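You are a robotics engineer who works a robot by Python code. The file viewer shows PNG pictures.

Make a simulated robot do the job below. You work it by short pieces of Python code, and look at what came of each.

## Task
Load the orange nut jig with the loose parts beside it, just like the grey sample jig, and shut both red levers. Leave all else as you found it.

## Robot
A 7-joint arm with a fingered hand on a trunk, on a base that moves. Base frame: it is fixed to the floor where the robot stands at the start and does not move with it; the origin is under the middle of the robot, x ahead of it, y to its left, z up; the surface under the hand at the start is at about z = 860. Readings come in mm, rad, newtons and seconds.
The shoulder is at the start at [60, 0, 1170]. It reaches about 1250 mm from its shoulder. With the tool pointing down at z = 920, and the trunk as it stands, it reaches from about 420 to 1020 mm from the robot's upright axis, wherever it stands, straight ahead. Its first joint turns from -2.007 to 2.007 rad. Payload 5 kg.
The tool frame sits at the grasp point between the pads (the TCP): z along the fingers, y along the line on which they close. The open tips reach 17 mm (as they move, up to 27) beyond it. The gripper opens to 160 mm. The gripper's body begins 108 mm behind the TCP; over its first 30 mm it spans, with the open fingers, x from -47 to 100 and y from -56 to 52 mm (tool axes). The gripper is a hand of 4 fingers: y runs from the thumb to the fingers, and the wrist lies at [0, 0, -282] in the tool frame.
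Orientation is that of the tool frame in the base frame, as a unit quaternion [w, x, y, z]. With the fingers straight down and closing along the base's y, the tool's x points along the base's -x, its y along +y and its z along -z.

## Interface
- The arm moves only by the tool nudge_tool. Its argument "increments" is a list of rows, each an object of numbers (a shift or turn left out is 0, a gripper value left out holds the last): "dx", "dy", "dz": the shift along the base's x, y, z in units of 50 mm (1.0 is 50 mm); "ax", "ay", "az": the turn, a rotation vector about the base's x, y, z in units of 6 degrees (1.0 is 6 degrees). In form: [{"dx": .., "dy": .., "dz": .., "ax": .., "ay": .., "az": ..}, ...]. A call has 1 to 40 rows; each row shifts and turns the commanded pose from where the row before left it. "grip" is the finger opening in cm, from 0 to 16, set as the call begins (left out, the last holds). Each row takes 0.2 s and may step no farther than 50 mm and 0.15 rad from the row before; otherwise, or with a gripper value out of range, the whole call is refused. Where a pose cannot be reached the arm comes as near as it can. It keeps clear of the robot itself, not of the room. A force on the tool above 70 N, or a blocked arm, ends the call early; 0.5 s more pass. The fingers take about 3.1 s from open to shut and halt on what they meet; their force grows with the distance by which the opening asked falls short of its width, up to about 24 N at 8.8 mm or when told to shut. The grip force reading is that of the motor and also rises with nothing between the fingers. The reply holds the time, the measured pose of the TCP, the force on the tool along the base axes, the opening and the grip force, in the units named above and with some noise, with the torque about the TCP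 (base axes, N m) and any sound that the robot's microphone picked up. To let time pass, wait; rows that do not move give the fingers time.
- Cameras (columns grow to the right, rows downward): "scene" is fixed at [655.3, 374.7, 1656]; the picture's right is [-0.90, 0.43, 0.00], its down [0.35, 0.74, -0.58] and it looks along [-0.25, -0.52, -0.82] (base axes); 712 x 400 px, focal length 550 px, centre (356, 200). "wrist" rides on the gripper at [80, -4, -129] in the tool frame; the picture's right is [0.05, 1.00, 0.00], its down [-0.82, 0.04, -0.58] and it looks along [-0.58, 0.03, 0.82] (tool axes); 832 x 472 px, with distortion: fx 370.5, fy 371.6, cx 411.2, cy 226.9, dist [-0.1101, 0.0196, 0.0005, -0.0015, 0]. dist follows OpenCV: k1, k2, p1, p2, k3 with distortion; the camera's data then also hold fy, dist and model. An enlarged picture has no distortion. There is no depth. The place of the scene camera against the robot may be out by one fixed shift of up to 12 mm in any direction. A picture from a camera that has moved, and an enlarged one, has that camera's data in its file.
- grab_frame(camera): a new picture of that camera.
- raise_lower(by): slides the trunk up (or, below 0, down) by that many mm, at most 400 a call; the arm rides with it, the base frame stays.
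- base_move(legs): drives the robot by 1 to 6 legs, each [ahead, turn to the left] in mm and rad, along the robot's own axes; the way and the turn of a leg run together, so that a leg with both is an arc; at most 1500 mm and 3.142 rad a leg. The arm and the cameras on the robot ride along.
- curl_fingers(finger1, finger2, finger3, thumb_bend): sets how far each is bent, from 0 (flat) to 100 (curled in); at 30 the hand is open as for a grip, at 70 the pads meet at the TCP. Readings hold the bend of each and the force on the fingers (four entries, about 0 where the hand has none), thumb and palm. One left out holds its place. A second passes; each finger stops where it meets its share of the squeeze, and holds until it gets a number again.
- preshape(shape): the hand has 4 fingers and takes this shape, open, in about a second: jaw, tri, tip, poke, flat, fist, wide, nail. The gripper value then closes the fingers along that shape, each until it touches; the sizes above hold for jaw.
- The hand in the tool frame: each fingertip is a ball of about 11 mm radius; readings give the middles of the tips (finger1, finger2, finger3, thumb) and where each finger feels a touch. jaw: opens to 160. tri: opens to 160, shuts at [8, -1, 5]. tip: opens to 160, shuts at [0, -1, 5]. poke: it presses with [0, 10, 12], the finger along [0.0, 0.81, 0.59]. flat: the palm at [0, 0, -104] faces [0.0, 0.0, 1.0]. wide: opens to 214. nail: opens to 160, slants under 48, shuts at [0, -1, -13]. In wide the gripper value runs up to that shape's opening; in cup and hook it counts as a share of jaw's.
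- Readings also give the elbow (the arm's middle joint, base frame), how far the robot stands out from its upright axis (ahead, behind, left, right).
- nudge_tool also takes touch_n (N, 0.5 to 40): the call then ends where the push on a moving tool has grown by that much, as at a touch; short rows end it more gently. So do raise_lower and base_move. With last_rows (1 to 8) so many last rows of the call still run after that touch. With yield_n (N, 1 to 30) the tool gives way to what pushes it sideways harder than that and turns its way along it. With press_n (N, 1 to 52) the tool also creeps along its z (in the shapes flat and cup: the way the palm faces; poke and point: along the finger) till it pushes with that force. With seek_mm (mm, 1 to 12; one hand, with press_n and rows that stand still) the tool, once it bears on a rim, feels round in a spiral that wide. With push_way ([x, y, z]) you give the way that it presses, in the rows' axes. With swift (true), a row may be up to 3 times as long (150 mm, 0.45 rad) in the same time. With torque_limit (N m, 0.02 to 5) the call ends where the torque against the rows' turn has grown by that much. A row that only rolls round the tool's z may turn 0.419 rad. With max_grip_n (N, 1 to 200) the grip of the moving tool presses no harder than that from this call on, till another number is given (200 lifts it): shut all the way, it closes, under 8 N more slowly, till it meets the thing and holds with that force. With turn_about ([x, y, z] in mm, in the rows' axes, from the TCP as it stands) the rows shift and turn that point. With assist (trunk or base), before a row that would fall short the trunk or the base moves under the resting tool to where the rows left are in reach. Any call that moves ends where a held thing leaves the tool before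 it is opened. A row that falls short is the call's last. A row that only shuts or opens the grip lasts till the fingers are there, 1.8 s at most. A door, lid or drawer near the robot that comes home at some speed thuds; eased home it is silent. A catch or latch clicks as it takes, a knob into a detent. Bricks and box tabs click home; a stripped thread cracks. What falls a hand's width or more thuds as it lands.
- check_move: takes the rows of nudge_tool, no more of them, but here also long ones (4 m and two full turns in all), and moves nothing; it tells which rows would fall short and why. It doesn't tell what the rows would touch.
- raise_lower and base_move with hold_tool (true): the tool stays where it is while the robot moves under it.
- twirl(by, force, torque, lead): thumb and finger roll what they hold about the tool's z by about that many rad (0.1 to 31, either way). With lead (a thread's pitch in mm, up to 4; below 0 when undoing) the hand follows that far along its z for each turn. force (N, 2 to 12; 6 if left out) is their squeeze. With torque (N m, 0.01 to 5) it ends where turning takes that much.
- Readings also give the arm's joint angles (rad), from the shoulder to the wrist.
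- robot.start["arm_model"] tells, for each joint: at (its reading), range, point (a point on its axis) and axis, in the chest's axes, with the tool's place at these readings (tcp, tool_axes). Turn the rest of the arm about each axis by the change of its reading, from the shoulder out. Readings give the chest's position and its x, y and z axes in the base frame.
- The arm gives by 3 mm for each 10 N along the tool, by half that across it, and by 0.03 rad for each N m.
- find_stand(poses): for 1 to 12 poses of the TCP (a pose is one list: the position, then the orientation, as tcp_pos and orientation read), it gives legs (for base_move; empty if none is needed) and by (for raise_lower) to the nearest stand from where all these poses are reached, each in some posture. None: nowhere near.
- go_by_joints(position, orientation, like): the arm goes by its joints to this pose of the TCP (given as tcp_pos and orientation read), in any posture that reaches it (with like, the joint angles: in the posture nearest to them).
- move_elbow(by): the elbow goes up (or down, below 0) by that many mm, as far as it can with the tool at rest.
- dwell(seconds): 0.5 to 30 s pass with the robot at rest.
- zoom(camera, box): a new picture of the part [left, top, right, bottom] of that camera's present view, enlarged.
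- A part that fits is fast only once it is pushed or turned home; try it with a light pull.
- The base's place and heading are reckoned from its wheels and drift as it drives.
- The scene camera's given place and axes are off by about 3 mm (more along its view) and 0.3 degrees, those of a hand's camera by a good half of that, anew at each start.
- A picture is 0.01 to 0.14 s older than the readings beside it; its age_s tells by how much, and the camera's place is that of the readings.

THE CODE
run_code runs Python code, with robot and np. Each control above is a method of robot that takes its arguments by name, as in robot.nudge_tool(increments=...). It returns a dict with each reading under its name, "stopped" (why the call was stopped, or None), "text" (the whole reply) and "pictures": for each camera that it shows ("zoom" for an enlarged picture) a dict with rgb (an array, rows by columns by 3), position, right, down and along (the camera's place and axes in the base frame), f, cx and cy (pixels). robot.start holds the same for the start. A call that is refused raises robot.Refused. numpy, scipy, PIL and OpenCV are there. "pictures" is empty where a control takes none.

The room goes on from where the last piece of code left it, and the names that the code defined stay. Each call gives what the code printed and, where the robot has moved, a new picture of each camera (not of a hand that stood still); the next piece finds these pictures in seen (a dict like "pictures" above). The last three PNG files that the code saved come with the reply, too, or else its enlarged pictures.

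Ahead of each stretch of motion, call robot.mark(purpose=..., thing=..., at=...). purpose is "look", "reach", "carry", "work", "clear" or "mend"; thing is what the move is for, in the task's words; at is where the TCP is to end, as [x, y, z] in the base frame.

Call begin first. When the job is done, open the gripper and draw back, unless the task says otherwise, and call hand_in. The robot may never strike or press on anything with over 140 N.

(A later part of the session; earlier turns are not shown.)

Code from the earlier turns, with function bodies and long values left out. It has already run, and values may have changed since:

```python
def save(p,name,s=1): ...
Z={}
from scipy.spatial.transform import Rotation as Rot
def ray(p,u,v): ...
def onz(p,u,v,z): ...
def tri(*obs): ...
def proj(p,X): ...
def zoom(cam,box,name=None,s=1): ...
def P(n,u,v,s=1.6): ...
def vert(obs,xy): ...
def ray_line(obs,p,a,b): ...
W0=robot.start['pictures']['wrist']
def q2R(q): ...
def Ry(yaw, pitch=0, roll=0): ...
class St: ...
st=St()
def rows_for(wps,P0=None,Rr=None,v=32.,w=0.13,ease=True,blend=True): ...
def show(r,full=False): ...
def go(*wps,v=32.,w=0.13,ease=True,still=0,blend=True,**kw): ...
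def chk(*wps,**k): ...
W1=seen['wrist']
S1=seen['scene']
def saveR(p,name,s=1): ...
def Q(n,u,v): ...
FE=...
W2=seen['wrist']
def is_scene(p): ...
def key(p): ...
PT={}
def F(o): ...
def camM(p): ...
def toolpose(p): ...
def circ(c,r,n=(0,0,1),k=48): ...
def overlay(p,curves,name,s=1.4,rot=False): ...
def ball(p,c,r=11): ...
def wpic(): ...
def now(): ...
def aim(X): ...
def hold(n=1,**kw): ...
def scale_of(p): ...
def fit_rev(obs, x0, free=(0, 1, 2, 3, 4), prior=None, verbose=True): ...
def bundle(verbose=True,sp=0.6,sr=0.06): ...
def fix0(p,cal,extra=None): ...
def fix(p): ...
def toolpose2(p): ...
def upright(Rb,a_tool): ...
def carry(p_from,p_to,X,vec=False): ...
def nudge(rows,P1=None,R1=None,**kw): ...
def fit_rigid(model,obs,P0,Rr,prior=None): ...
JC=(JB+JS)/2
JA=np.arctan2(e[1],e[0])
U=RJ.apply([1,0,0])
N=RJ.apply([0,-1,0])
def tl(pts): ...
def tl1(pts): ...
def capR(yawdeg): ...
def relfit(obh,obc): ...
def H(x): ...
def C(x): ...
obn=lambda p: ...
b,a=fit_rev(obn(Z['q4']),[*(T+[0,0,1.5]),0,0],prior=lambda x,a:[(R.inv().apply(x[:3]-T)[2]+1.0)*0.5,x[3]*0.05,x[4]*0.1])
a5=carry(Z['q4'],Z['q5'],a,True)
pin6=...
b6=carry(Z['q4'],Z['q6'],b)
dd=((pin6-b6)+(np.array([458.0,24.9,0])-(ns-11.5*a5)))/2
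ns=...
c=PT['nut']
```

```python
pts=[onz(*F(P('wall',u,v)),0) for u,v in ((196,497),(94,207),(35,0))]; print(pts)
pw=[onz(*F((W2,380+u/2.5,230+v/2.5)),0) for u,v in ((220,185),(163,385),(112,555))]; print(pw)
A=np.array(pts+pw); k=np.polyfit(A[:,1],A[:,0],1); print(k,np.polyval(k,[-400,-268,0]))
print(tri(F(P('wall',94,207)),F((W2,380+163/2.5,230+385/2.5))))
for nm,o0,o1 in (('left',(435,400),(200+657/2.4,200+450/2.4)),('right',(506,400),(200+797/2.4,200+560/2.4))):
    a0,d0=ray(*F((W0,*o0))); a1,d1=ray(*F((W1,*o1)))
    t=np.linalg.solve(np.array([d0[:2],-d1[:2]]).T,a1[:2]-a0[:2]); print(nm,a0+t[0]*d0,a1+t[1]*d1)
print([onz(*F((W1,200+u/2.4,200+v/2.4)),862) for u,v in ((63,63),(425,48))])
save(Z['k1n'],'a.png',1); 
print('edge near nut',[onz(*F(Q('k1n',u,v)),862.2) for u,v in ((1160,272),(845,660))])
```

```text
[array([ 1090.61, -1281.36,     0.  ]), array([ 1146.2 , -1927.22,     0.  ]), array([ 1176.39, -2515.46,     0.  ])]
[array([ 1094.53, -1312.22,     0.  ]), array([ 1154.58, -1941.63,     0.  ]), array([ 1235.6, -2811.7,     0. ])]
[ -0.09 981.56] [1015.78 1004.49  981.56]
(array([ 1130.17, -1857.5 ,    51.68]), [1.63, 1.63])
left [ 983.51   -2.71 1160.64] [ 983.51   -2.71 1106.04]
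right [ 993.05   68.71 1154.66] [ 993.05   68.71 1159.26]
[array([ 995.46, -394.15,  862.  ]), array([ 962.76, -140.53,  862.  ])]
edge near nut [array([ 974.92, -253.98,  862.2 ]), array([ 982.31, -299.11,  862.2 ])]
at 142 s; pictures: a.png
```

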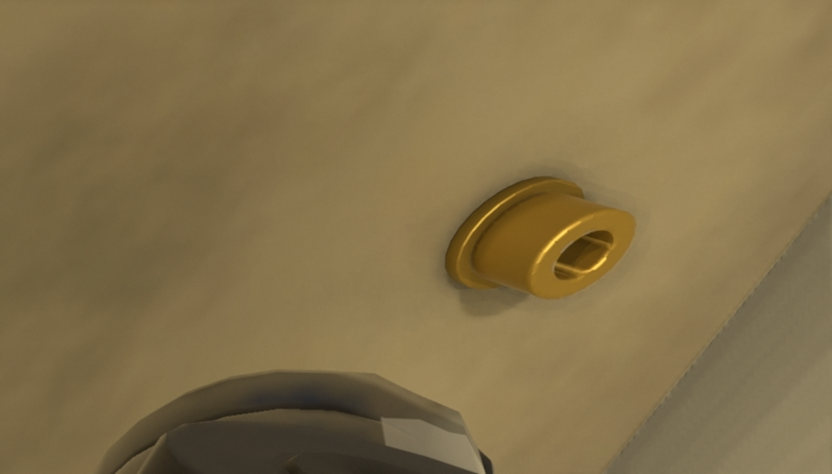

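```python
NS=np.array([927.75,-268.0,862.2])
at2=np.array([0,0.035,-1])/np.linalg.norm([0,0.035,-1])
Rm=upright(Ry(7),at2); Rm=Rot.from_rotvec(np.radians(-2.5)*Ry(7).apply([0,1,0]))*Rm; print(Rm.as_matrix())
path=[(st.P+[0,0,60],None),([466,0,1092],None),([560,-170,1116],Ry(-85)),([690,-290,1085],Ry(-55)),([800,-310,1050],Ry(-20)),([895,-285,980],Rm),([NS[0]-3,NS[1]-2,925],Rm),([NS[0]-1,NS[1]-1,905],Rm)]
chk(*path,(NS+[0,0,-2],Rm))
```

```text
[[-0.99 -0.12  0.04]
 [-0.12  0.99  0.04]
 [-0.04  0.03 -1.  ]]
32 every row is in reach
fingertips at the last pose, as now bent (base frame): [[885.0, -170.0, 860.0], [925.0, -251.0, 873.0], [945.0, -164.0, 863.0], [930.0, -289.0, 874.0]]
at 142 s; pictures: scene, wrist
```

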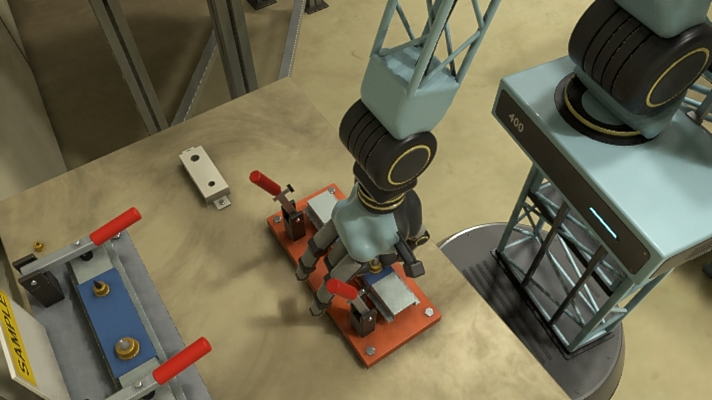

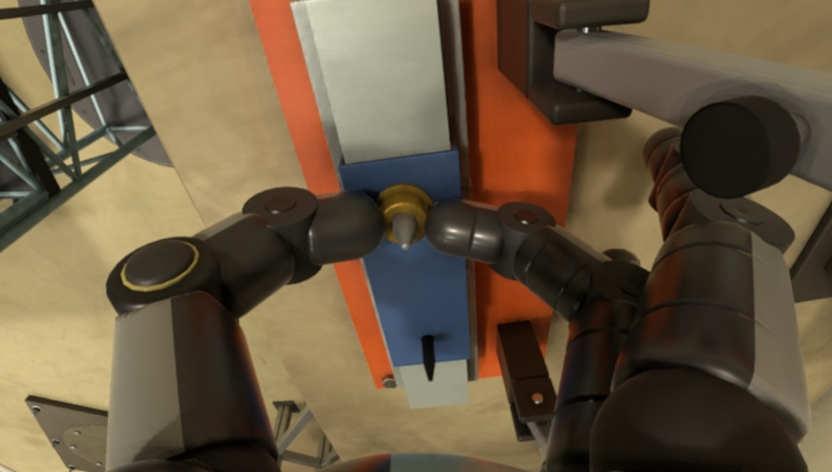

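```python
robot.mark(purpose='clear',thing='large brass nut',at=[460,24,980])
r=hold(1,grip=2.8)
robot.mark(purpose='reach',thing='small brass nut',at=[928,-268,861])
r=go(*path); print(r['fingertips'])
print(now()[0],st.err)
p=zoom('wrist',[320,100,500,280],'r1',1.4)
p=zoom('scene',[300,190,430,320],'r1s',1.6)
```

```text
t 143.9 stop None tcp [460.0, 25.3, 917.6] cmd [460.56  23.76 917.78] rerr [-0.05  0.3  -0.12] F [-0.7, 0.7, 0.4] T [0.0, 0.01, 0.0] w 29.6 gf 0.0 ff [0.0, 0.1, 0.0, 0.0, 0.1, 0.0]
t 150.8 stop None tcp [926.7, -267.6, 903.6] cmd [ 926.75 -269.    905.  ] rerr [ 0.02  0.08 -0.05] F [0.1, -0.1, -0.8] T [0.0, -0.04, 0.01] w 28.2 gf 0.0 ff [0.0, 0.0, 0.1, 0.1, 0.0, 0.1]
[[29.5, 124.9, -14.1], [-0.5, 25.0, -11.2], [-29.9, 125.0, -15.7], [0.2, -27.0, -14.0]]
[ 926.99 -269.2   903.01] [ 0.24 -0.2  -1.99]
at 151 s; pictures: scene, wrist, zr1.png, zr1s.png
```

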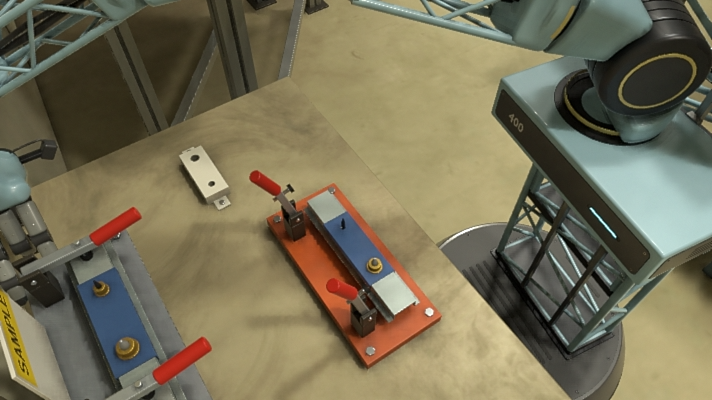

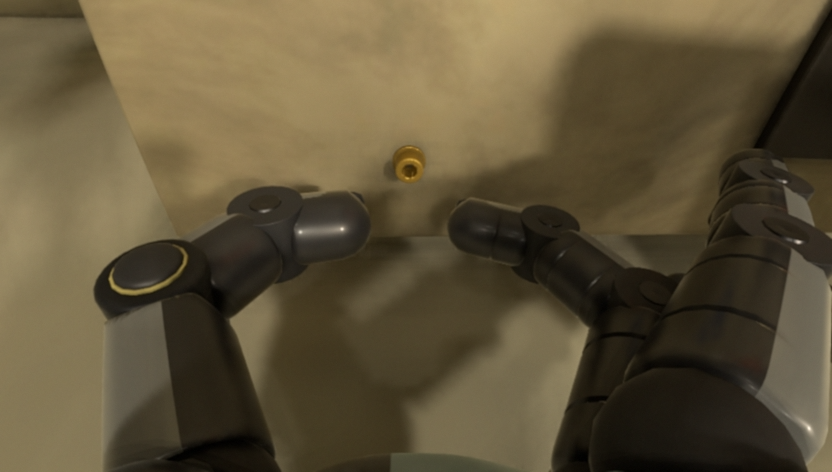

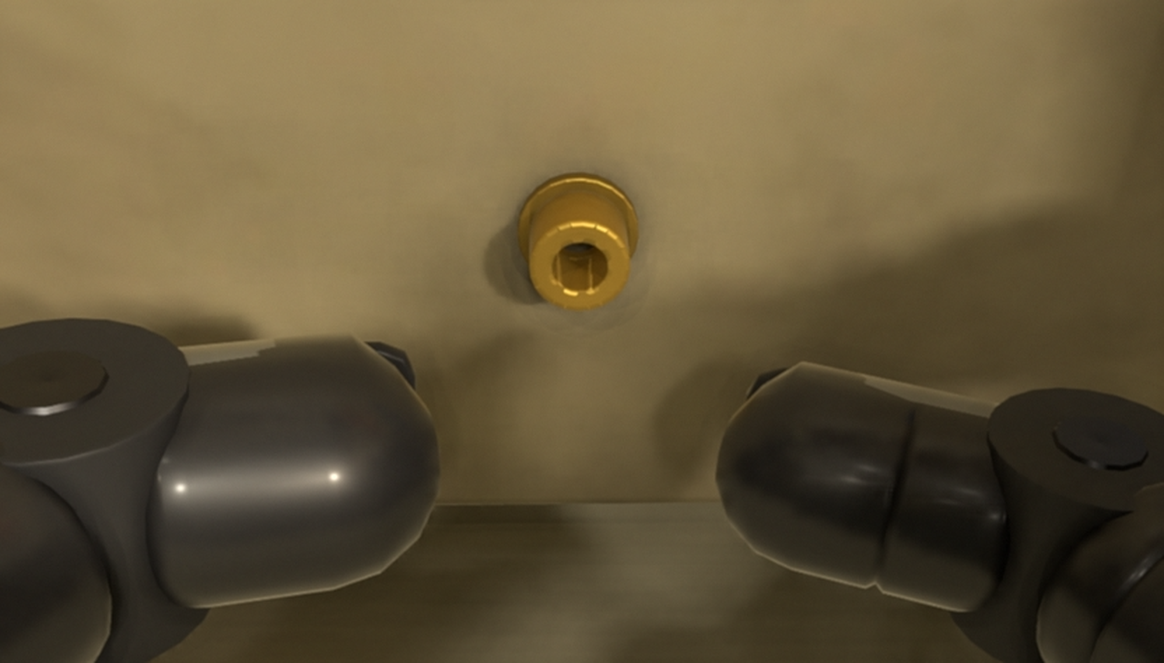

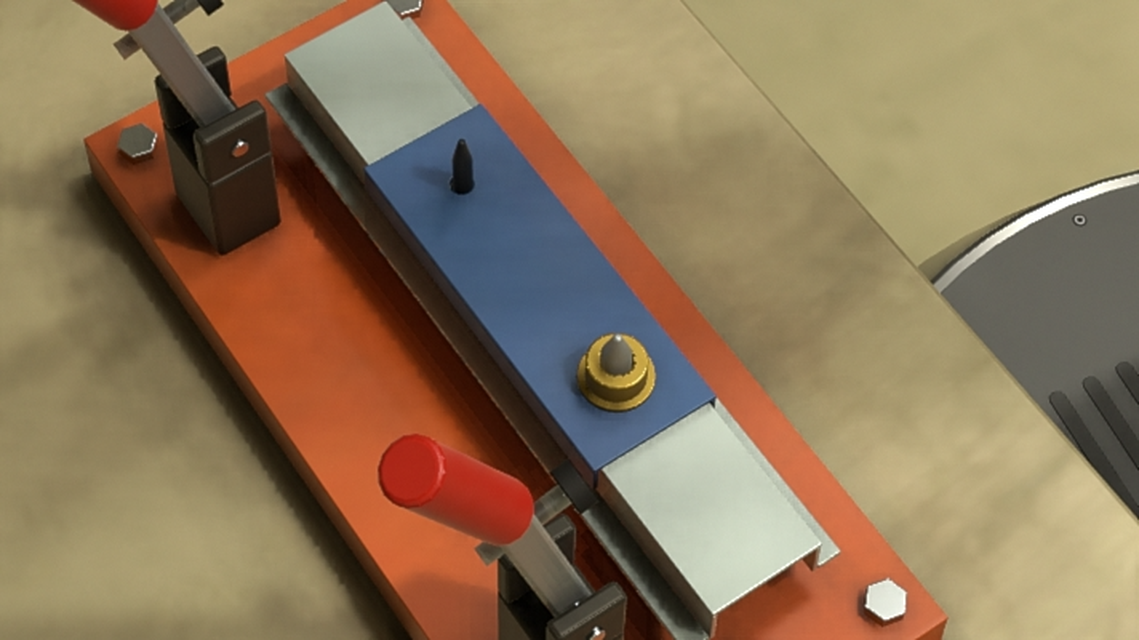

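```python
FE['nut'].append(Q('r1',580,268)); bundle(['nut'])
T,R=toolpose2(Z['r1']); c=PT['nut']
g=c-R.apply([-0.2,-0.8,-12.3]); d=g-T; print(T,g,d)
P1=st.P+d; P1[2]=st.P[2]+(861.0-T[2]); print(P1)
r=go((P1+[0,0,22],None),(P1+[0,0,4],None),v=14)
r=go((P1+[0,0,-2.5],None),v=1.5,ease=False,touch_n=2)
print(r['fingertips'],r.get('touch'))
p=zoom('wrist',[330,150,490,280],'r2',1.4)
T,R=toolpose(p); print(T)
```

```text
wrist [ 0.95 -0.1   0.06 -0.08 -0.14  0.11] [0.37 0.8  0.98 0.05 0.06 0.05] scene [-0.26  1.08  6.27  0.1   0.09 -0.19] [1.15 1.53 1.3  0.09 0.07 0.06]
nut [ 927.86 -267.79  873.71] [0.43 0.44 1.33] [0.9, 0.7, 0.5, 0.4, 0.3, 0.1]
[ 926.85 -269.17  902.93] [ 928.01 -266.53  861.45] [  1.17   2.65 -41.49]
[ 927.92 -266.35  863.07]
t 152.2 stop None tcp [927.6, -266.3, 868.2] cmd [ 927.92 -266.35  867.07] rerr [ 0.02  0.08 -0.05] F [0.4, -0.4, -0.2] T [0.03, 0.0, 0.0] w 28.2 gf 0.0 ff [0.1, 0.0, 0.0, 0.1, 0.1, 0.0]
t 153.6 stop None tcp [928.0, -264.3, 860.3] cmd [ 927.92 -266.35  860.57] rerr [ 0.02  0.08 -0.05] F [0.3, 0.5, 0.2] T [0.02, 0.0, 0.01] w 28.2 gf 0.0 ff [0.0, 0.0, 0.1, 0.0, 0.1, 0.1]
[[29.5, 124.9, -14.1], [-0.5, 25.0, -11.2], [-29.9, 125.0, -15.7], [0.2, -27.0, -14.0]] None
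[ 926.7  -263.98  858.97]
at 154 s; pictures: scene, wrist, zr2.png
```

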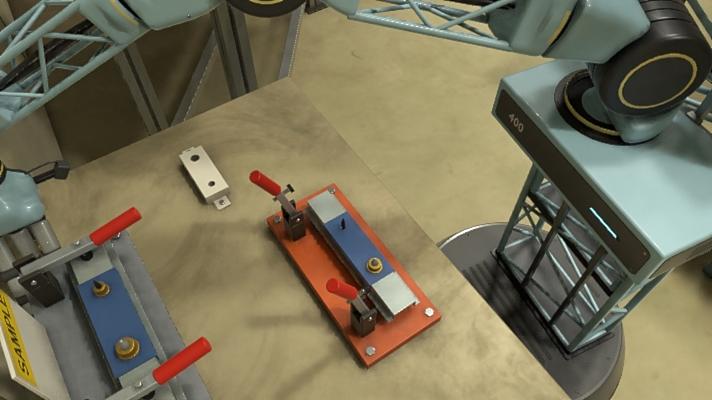

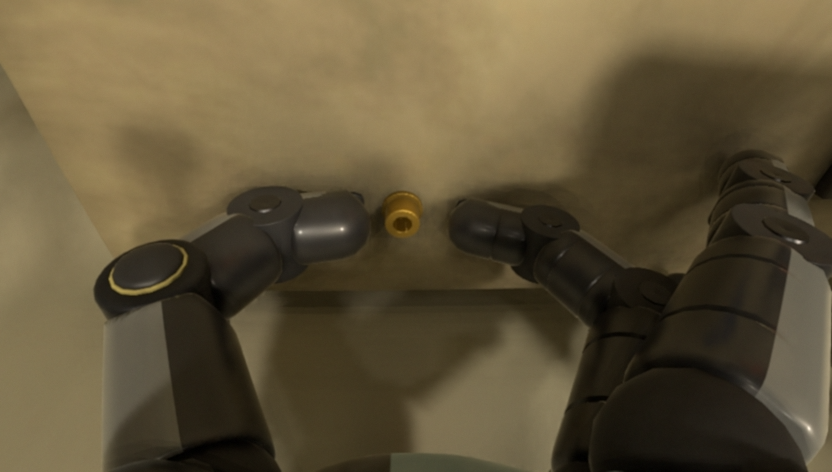

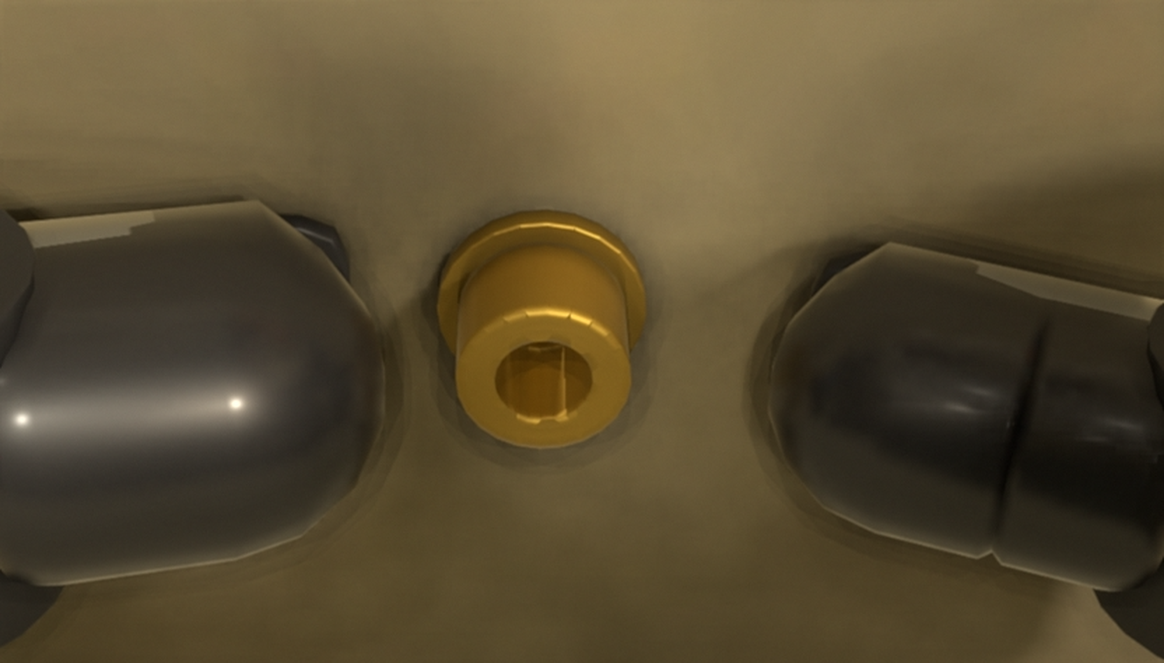

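```python
P0=st.P.copy()+[0.1,-1.2,0]
r=nudge([dict(dx=0.1/50,dy=-1.2/50),dict(dx=0.),dict(dx=0.)],st.P,st.R,press_n=3); print(r['touch'] if 'touch' in r else None)
r=nudge([dict(dx=0.)]*6,st.P,st.R,grip=0,max_grip_n=5,press_n=3); print(r['fingertips'],r['touch'])
p=zoom('wrist',[330,150,490,280],'r3',1.4)
```

```text
t 154.3 stop None tcp [928.1, -265.5, 858.5] cmd [ 928.1 -265.5  858.5] rerr [-0.21  0.07 -0.05] F [1.4, -0.2, 2.9] T [-0.07, 0.0, 0.0] w 28.4 gf 0.0 ff [0.1, 0.0, 0.0, 0.0, 3.0, 0.1]
[None, None, None, [1.2, -27.1, -2.8]]
t 156.0 stop None tcp [928.6, -265.9, 860.1] cmd [ 928.6 -265.9  860.1] rerr [-0.1   0.19 -0.16] F [0.5, 0.3, 1.9] T [0.14, 0.04, -0.01] w 8.8 gf 5.3 ff [1.3, 3.8, 0.3, 0.1, 5.0, 0.0]
[[31.0, 115.9, -8.5], [0.4, 13.3, -11.8], [-29.9, 114.7, -6.4], [0.8, -19.8, -14.1]] [[31.1, 115.0, 1.3], [-0.3, 3.6, -10.1], None, [0.6, -12.7, -8.8]]
at 156 s; pictures: scene, wrist, zr3.png
```

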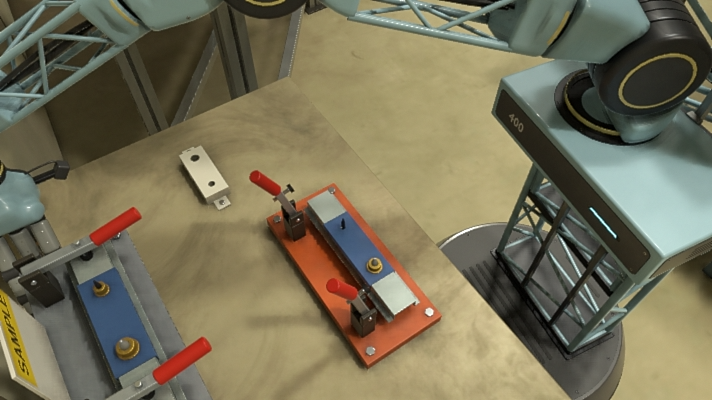

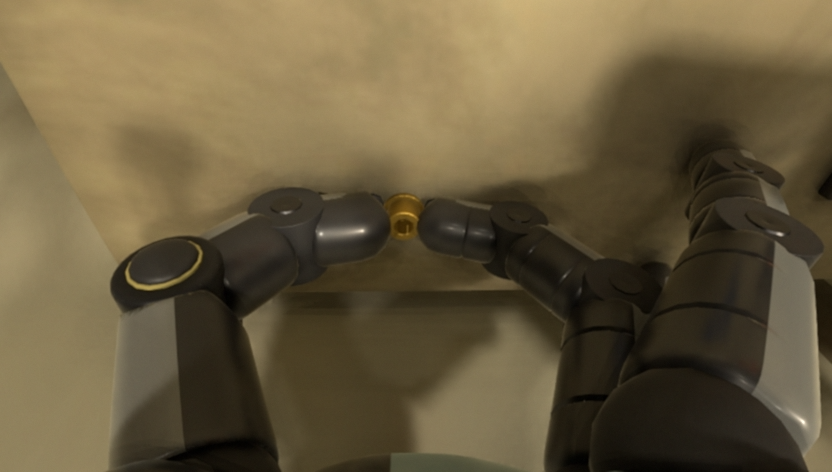

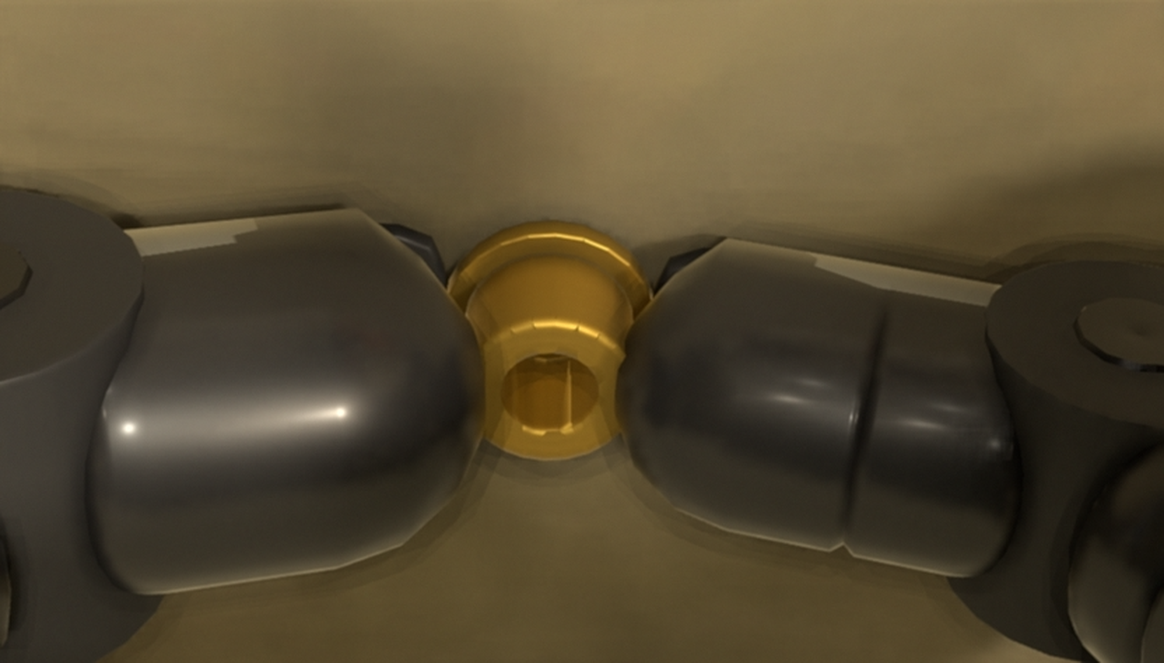

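```python
st.P=np.array([P0[0],P0[1],860.5])
robot.mark(purpose='carry',thing='small brass nut',at=[472,-57,918])
r=go((st.P+[-2,0,40],None),v=8,ease=False); print(r['fingertips'],r['touch'])
print(now()[0],st.err)
p=zoom('wrist',[330,150,490,280],'r4',1.4)
```

```text
t 157.7 stop None tcp [926.1, -265.1, 898.1] cmd [ 926.02 -267.55  900.5 ] rerr [-0.1   0.19 -0.16] F [-0.2, 0.3, 0.3] T [-0.04, -0.03, -0.01] w 8.2 gf 5.0 ff [0.0, 4.1, 0.1, 0.0, 4.2, 0.0]
[[30.3, 101.9, 2.1], [0.4, 13.3, -11.8], [-29.7, 99.2, 1.7], [0.8, -19.8, -14.1]] [None, [0.3, 4.2, -9.7], None, [1.5, -8.5, -11.1]]
[ 925.18 -264.68  898.22] [-0.84  2.87 -2.28]
at 158 s; pictures: scene, wrist, zr4.png
```

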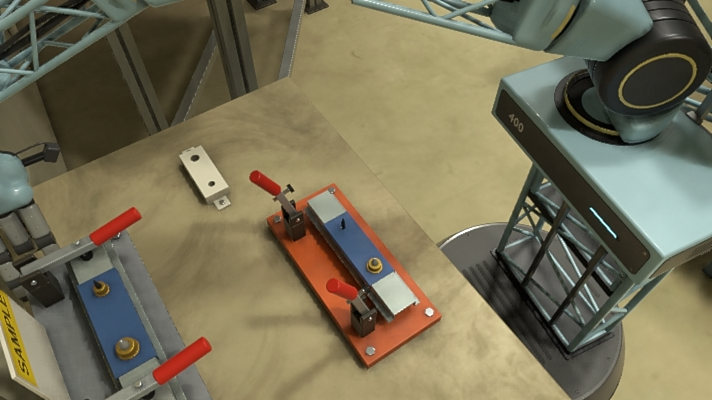

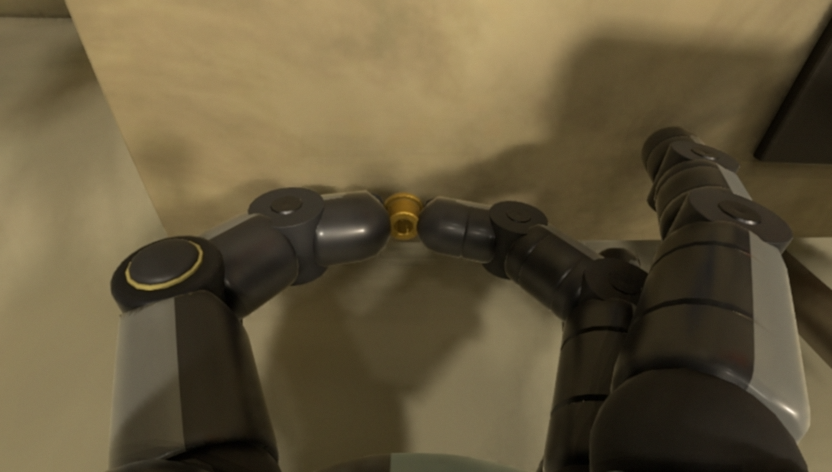

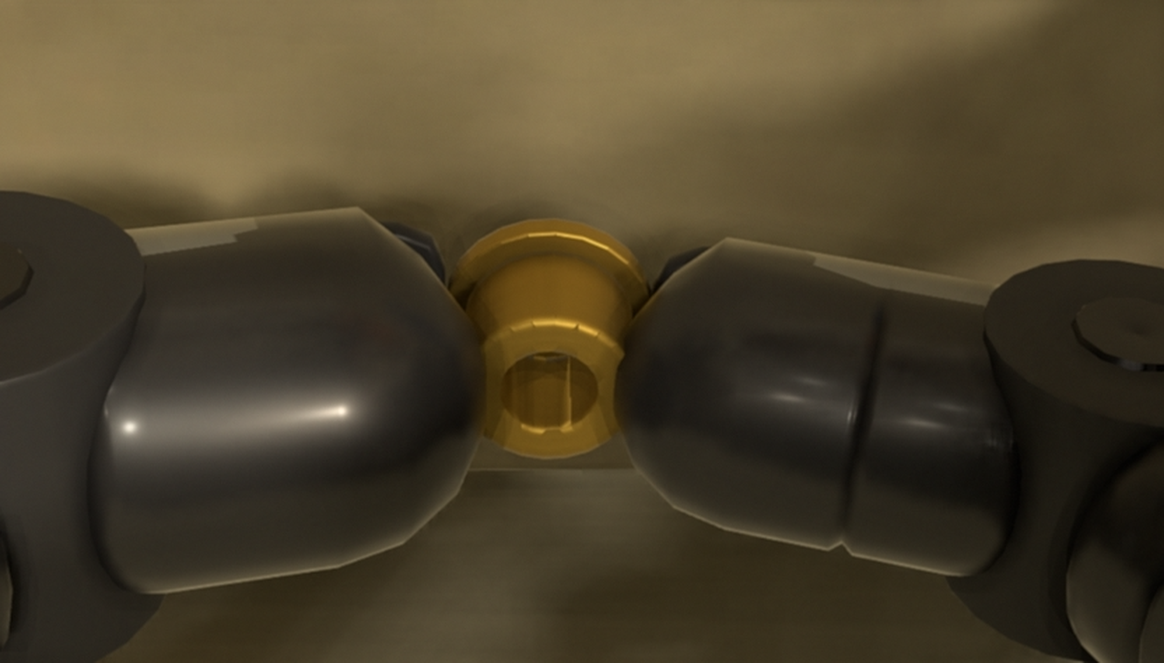

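```python
T,R=toolpose(Z['r4'])
p=Z['r4']; obs_=[('circ',p,452,280,1.5,8.25),('circ',p,648,286,1.5,8.25),('circ',p,551,219,0.3,8.25),('circ',p,550,458,11.3,6.5),('circ',p,550,318,10.8,6.5),('pt',p,550,391,11.5,0)]
b,a=fit_rev(obs_,[*(T+[0,0,1.5]),0,0],prior=lambda x,a:[(R.inv().apply(x[:3]-T)[2]+1.8)*0.5,x[3]*0.1,x[4]*0.1])
nP=R.inv().apply(b-T); nA=R.inv().apply(a); print(nP,nA*100)
def Rz(d): return Rot.from_euler('z',d,degrees=True)
Rt=Rz(-78)*Rm
tB=onz(*F(P('r1s',462,141)),944.3); print(tB)
tg=tB+[0,0,20]-Rt.apply(nP); print(tg)
path=[([893,-286,985],None),([800,-310,1050],Rz(-27)*Rm),([690,-290,1085],Rz(-62)*Rm),([555,-190,1116],Rt),([478,-75,1112],Rt),([tg[0],tg[1]-1,1050],Rt),(tg+[0,-1.3,1.5],Rt)]
r=go(*path,v=28); print(r['fingertips'],r['touch'])
print(now()[0],st.err)
p=zoom('wrist',[330,100,490,280],'r5',1.4)
p=zoom('scene',[300,180,390,255],'r5s',1.6)
```

```text
fit [ 926.81 -266.65  900.12    0.39   -0.11] res [ 0.08  0.08  0.06  0.14 -0.06  0.09  0.02  0.07 -0.05  0.04 -0.01]
[-1.46 -2.09 -1.9 ] [ -4.81   3.08 -99.84]
[471.14 -58.62 944.3 ]
[472.73 -56.61 962.41]
t 164.4 stop None tcp [473.1, -55.6, 961.6] cmd [472.73 -57.91 963.91] rerr [-0.06  0.03 -0.15] F [0.0, 0.4, 0.2] T [-0.01, -0.02, -0.02] w 8.4 gf 5.4 ff [0.0, 4.0, 0.0, 0.0, 4.0, 0.0]
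[[30.3, 99.9, 2.3], [0.4, 13.3, -11.8], [-29.7, 99.2, 1.7], [0.8, -19.8, -14.1]] [None, [-1.7, 4.9, -10.3], None, [-0.6, -8.5, -10.9]]
[472.68 -56.13 961.72] [-0.05  1.79 -2.19]
at 164 s; pictures: scene, wrist, zr5.png, zr5s.png
```

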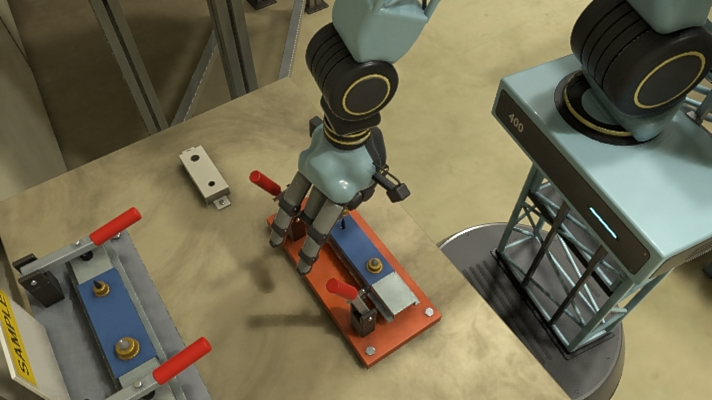

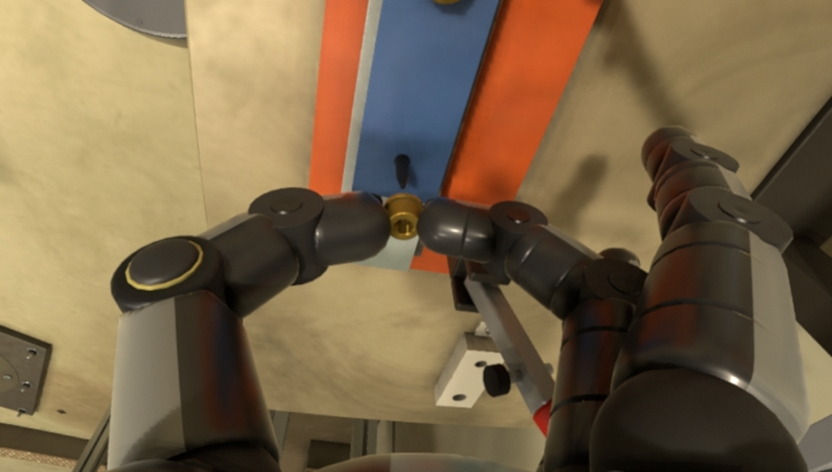

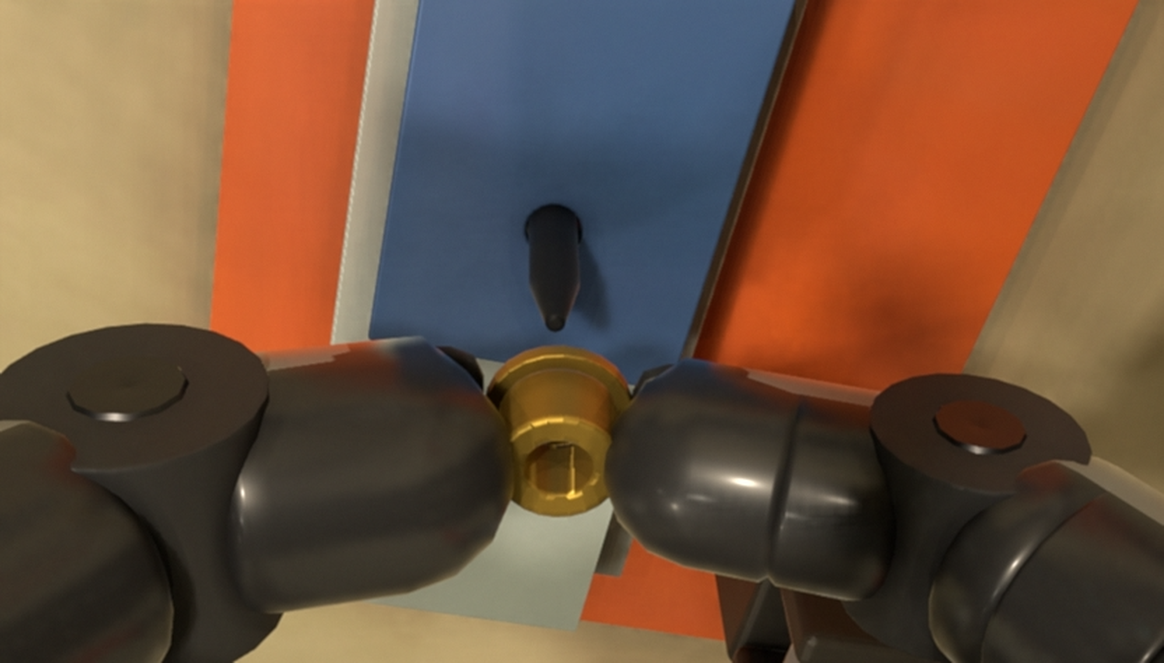

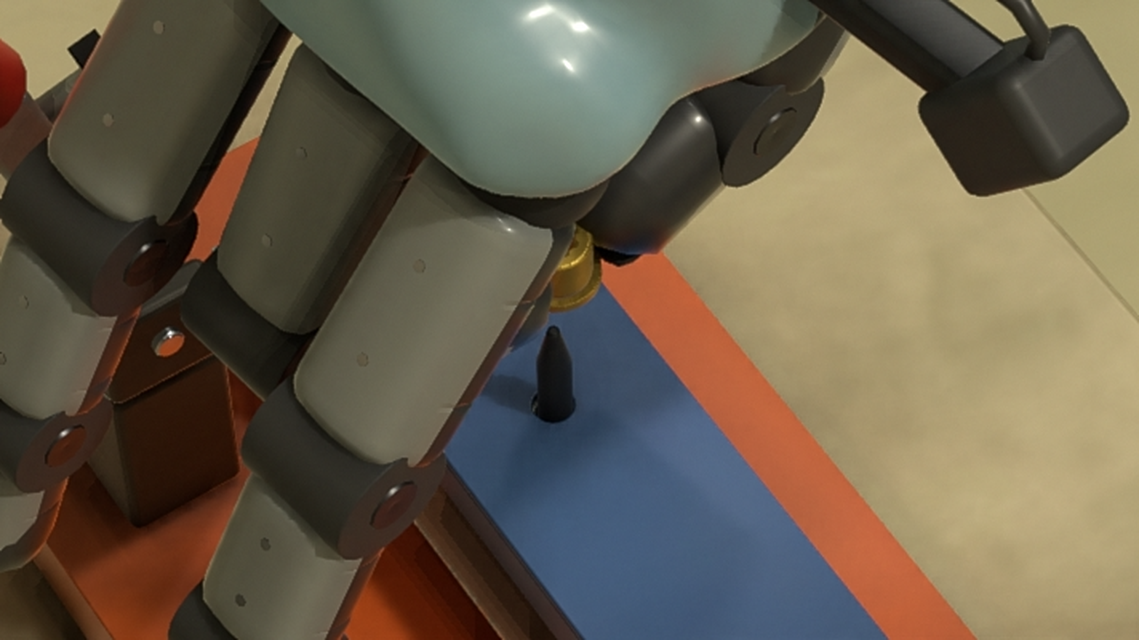

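```python
p=Z['r5']
obs5=[('circ',p,489,389,1.5,8.25),('circ',p,630,394,1.5,8.25),('circ',p,560,345,0.3,8.25),('circ',p,559,517,11.3,6.5),('circ',p,559,416,10.8,6.5),('pt',p,559,469,11.5,0)]
b5=carry(Z['r4'],Z['r5'],b); a5=carry(Z['r4'],Z['r5'],a,True); print(b5,a5*100)
b5f,a5f=fit_rev(obs5,[*b5,0,0],free=(0,1,3,4))
for zt in (943.5,944.3,945): print('tip',onz(*F(Q('r5',555,322)),zt))
pb,_=fit_rev([('circ',p,553,204,0,4.2),('circ',p,525,230,0,4.2),('circ',p,582,231,0,4.2)],[471,-58,919.3,0,0],free=(0,1))
print('pin length check',vert(F(Q('r5',555,322)),pb))
bs,_=fit_rev([('circ',Z['r5s'],602,274,1.0,8.25),('circ',Z['r5s'],562,311,0,8.25),('circ',Z['r5s'],590,301,0,8.25)],[*b5,0,0],free=(0,1)); print('scene d',onz(*F(P('r5s',554,329)),944.3)-bs)
```

```text
[471.09 -58.13 963.62] [ -0.22  -0.54 100.  ]
fit [471.2  -58.21 963.62  -0.49  -0.46] res [ 0.09  0.08  0.09  0.19 -0.02  0.02 -0.06  0.05]
tip [471.59 -59.54 943.5 ]
tip [471.41 -59.08 944.3 ]
tip [471.24 -58.68 945.  ]
fit [471.82 -59.78 919.3    0.     0.  ] res [ 0.02 -0.24 -0.24]
pin length check [471.71 -59.82 943.01]
fit [470.77 -57.52 963.62   0.     0.  ] res [-0.12 -0.12  0.19]
scene d [  0.27  -1.17 -19.32]
at 164 s; pictures: none, as the robot has not moved
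```

```python
robot.mark(purpose='work',thing='small brass nut',at=[473,-57,918])
r=go((st.P+[0.3,-1.1,-10],None),(st.P+[0.3,-1.1,-46.3],None),v=3,ease=False,blend=False,touch_n=2.5)
print(r['fingertips'],r['touch'])
p=zoom('wrist',[330,120,490,300],'r6',1.4)
p=zoom('scene',[300,190,390,255],'r6s',1.6)
```

```text
t 168.4 stop stopped in row 16: the force on the tool changed by as much as was asked; the commanded pose now lies on the row's line, as far along as the tool got tcp [473.4, -57.0, 917.2] cmd [473.03 -59.01 917.61] rerr [-0.06  0.03 -0.15] F [0.2, 0.7, 0.5] T [0.02, 0.01, -0.01] w 8.4 gf 5.4 ff [0.1, 4.3, 0.1, 0.0, 5.2, 0.0]
[[30.3, 99.9, 2.3], [0.4, 13.3, -11.8], [-29.7, 99.2, 1.7], [-0.8, -18.7, -13.8]] [None, [-0.8, 5.6, -10.3], None, [0.9, -11.4, -9.3]]
at 168 s; pictures: scene, wrist, zr6.png, zr6s.png
```

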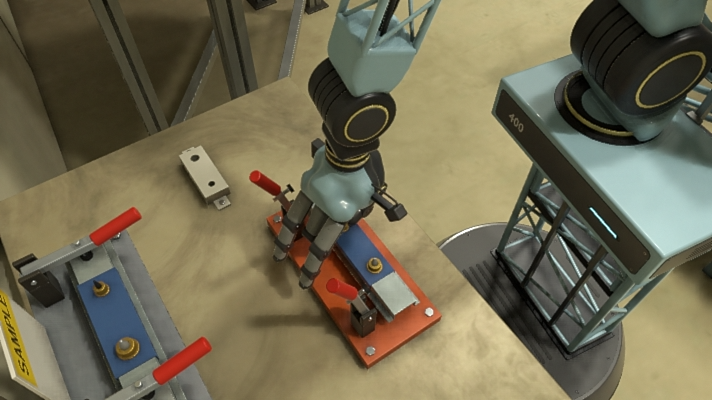

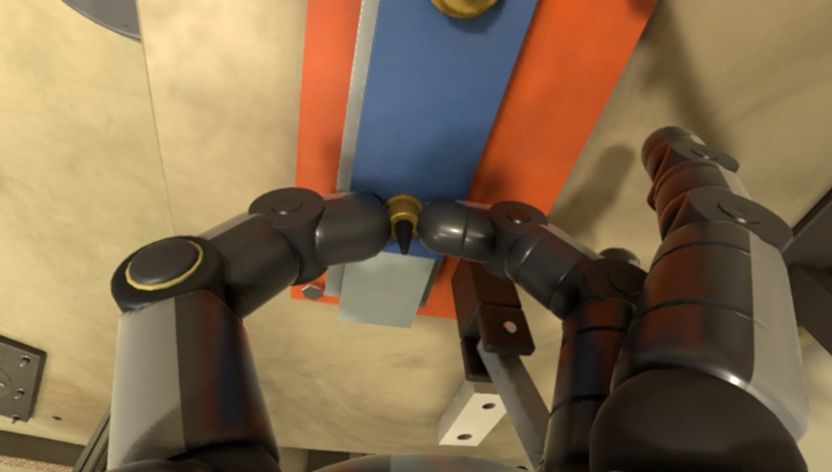

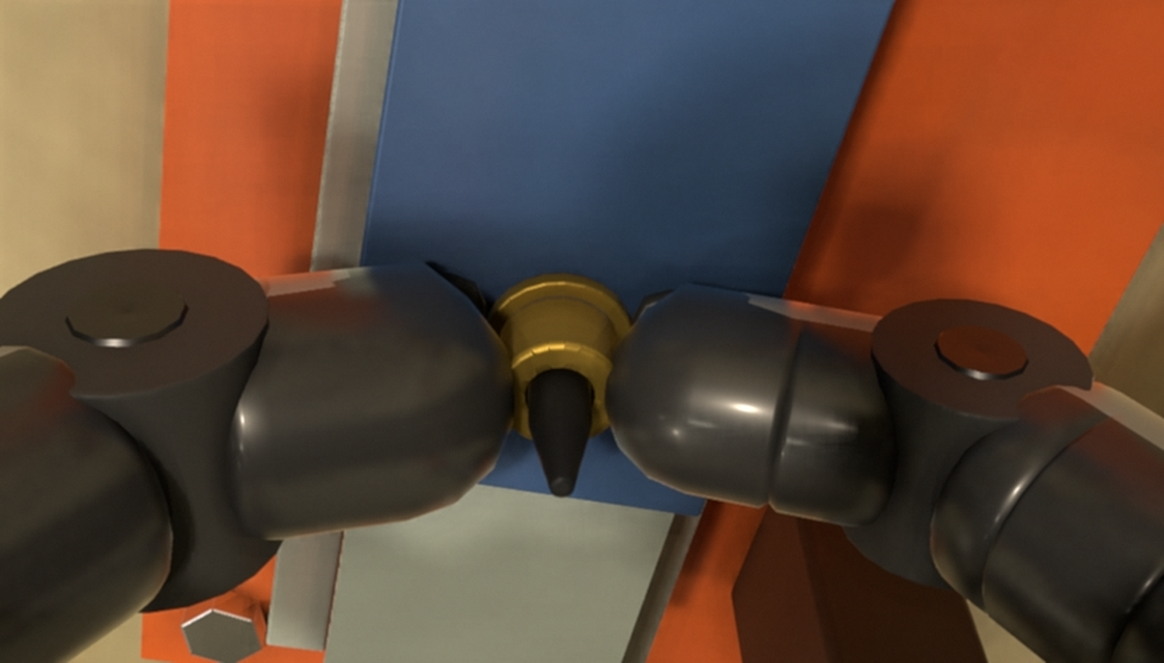

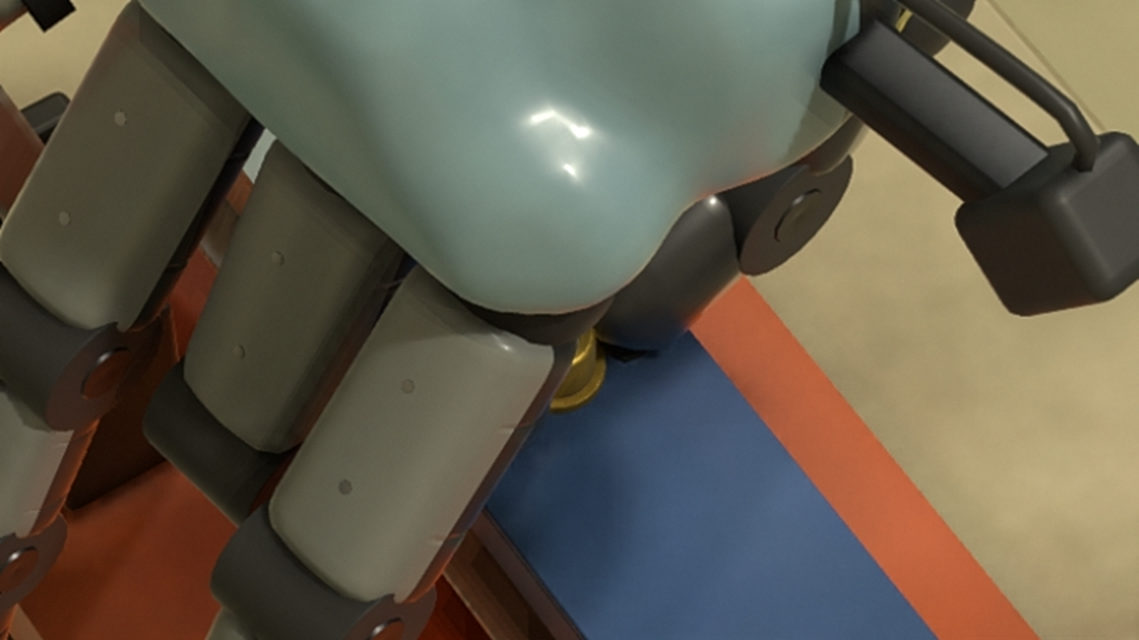

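```python
pv=(PT['piv1']+PT['piv2'])/2
nP_=np.dot(pv-JC,N); zP=pv[2]; print(nP_,zP, np.dot(PT['lev1']-JC,N),np.dot(PT['lev1']-JC,U),PT['lev1'][2])
print('u of blocks',np.dot(PT['piv1']-JC,U),np.dot(PT['piv2']-JC,U))
def arc(u,th,r=118): 
    X=JC+u*U+(nP_-r*np.cos(np.radians(th)))*N; X[2]=zP+r*np.sin(np.radians(th)); return X
TH0=np.degrees(np.arctan2(PT['lev1'][2]-zP,-(np.dot(PT['lev1']-JC,N)-nP_))); print(TH0,np.hypot(PT['lev1'][2]-zP,np.dot(PT['lev1']-JC,N)-nP_))
def Rlev(al): return Rot.from_rotvec(np.radians(al)*U)*upright(Ry(np.degrees(JA)-90),at2)
GP=np.array([0,-0.5,5])
for al in (0,12,20):
    Rl=Rlev(al); print(al,Rl.apply([0,0,1]))
    for u in (-98.1,98.1):
        wp=[([480,-60,1100],None),(arc(u,TH0)+[0,0,60],Rl)]+[(arc(u,t)-Rl.apply(GP),Rl) for t in np.linspace(TH0,-2,9)]
        rows,_,_=rows_for(wp,v=45,w=0.145,ease=False); print(u,len(rows),robot.check_move(increments=rows)['text'][:300])
```

```text
58.11285261393802 940.6844469621105 103.71483911759263 -97.85603167768494 1065.1995224736638
u of blocks -80.47926563481182 115.54077925082129
110.11458313044207 132.602960761543
0 [-0.01  0.03 -1.  ]
-98.1 21 every row is in reach
fingertips at the last pose, as now bent (base frame): [[375.0, -27.0, 942.0], [418.0, -109.0, 953.0], [435.0, -18.0, 942.0], [423.0, -140.0, 954.0]]
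98.1 21 would fall short: row 21 (row 21: joint 4 at its end (1 is at the shoulder); short by 32.0 mm and 0.0 rad; the last pose is in reach with the trunk moved by -100.0 mm; with assist the robot looks for a place from which the rows are in reach)
fingertips at the last pose, as now bent (base frame): [[3
12 [-0.21  0.   -0.98]
-98.1 21 every row is in reach
fingertips at the last pose, as now bent (base frame): [[378.0, -26.0, 948.0], [423.0, -107.0, 953.0], [436.0, -17.0, 936.0], [428.0, -139.0, 954.0]]
98.1 21 every row is in reach
fingertips at the last pose, as now bent (base frame): [[348.0, 168.0, 948.0], [392.0, 87.0, 953.0], [406.0, 177.0, 936.0], [397.0, 55.0, 954.0]]
20 [-0.34 -0.02 -0.94]
-98.1 21 every row is in reach
fingertips at the last pose, as now bent (base frame): [[380.0, -26.0, 952.0], [425.0, -107.0, 952.0], [436.0, -17.0, 932.0], [430.0, -139.0, 953.0]]
98.1 21 every row is in reach
fingertips at the last pose, as now bent (base frame): [[350.0, 168.0, 952.0], [395.0, 87.0, 952.0], [406.0, 177.0, 932.0], [400.0, 55.0, 953.0]]
at 168 s; pictures: scene, wrist
```

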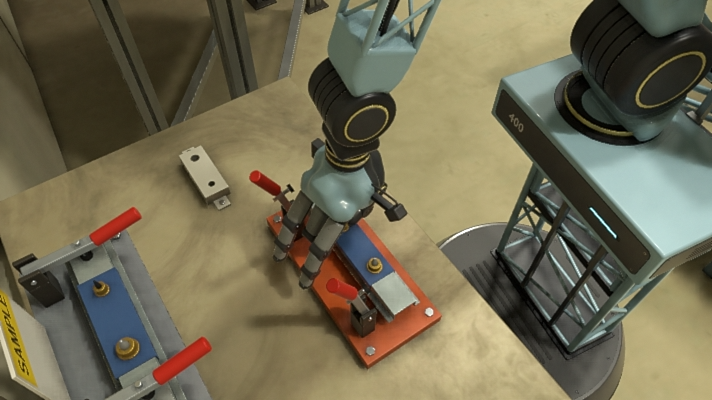

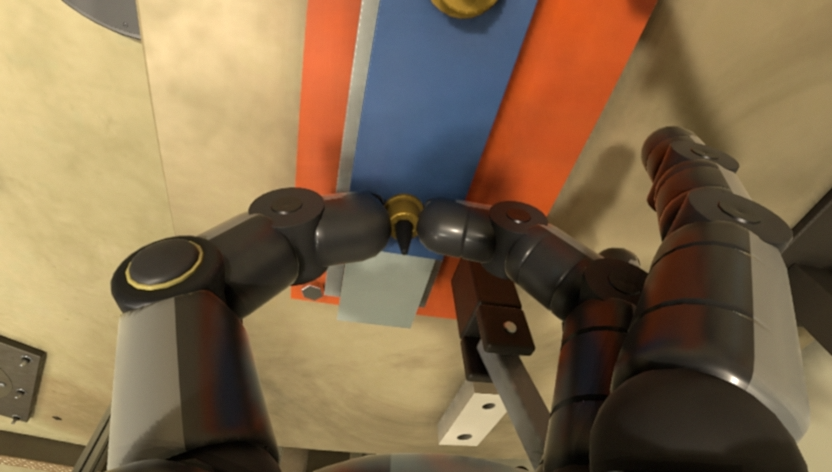

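```python
robot.mark(purpose='clear',thing='small brass nut',at=[473,-58,975])
r=hold(1,grip=2.4)
r=go((st.P+[0,0,58],None),v=20)
robot.mark(purpose='reach',thing='red lever 1',at=[577,-99,1056])
r=robot.preshape(shape='tip'); st.last=r
Rl=Rlev(14); G1=arc(-97.9,TH0)-Rl.apply(GP); print(G1)
path=[([476,-58,1060],None),([495,-70,1112],Ry(-55)),([545,-92,1122],Rot.from_rotvec(np.radians(8)*U)*Ry(-15)),(G1+[3,-1,42],Rl)]
r=go(*path,grip=4.4,v=28); print(r['fingertips'])
print(now()[0],st.err)
p=zoom('wrist',[300,0,520,280],'t1',1.4)
p=zoom('scene',[300,190,430,320],'t1s',1.6)
```

```text
t 170.1 stop None tcp [473.5, -56.9, 917.4] cmd [473.03 -59.01 917.61] rerr [ 0.04 -0.04 -0.24] F [0.7, -0.7, 1.7] T [0.0, 0.02, 0.0] w 28.4 gf 0.1 ff [0.0, 0.0, 0.0, 0.1, 2.1, 0.0]
t 171.6 stop None tcp [472.5, -57.5, 976.2] cmd [473.03 -59.01 975.61] rerr [-0.06  0.03 -0.15] F [-0.4, 0.1, 0.0] T [-0.02, 0.03, -0.02] w 24.8 gf 0.0 ff [0.1, 0.1, 0.0, 0.0, 0.0, 0.0]
[ 578.36  -98.2  1056.35]
t 176.2 stop None tcp [580.7, -96.4, 1098.2] cmd [ 581.36  -99.2  1098.35] rerr [ 0.12 -0.2  -0.13] F [-0.5, -0.8, 0.2] T [-0.01, -0.03, 0.02] w 43.9 gf 0.2 ff [0.1, 0.1, 0.0, 0.1, 0.0, 0.1]
[[30.0, 126.0, -14.8], [0.5, 32.7, 5.9], [-29.3, 122.2, -12.7], [-0.1, -35.4, 4.0]]
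[ 580.9  -96.9 1097. ] [-0.46  2.3  -1.36]
at 176 s; pictures: scene, wrist, zt1.png, zt1s.png
```

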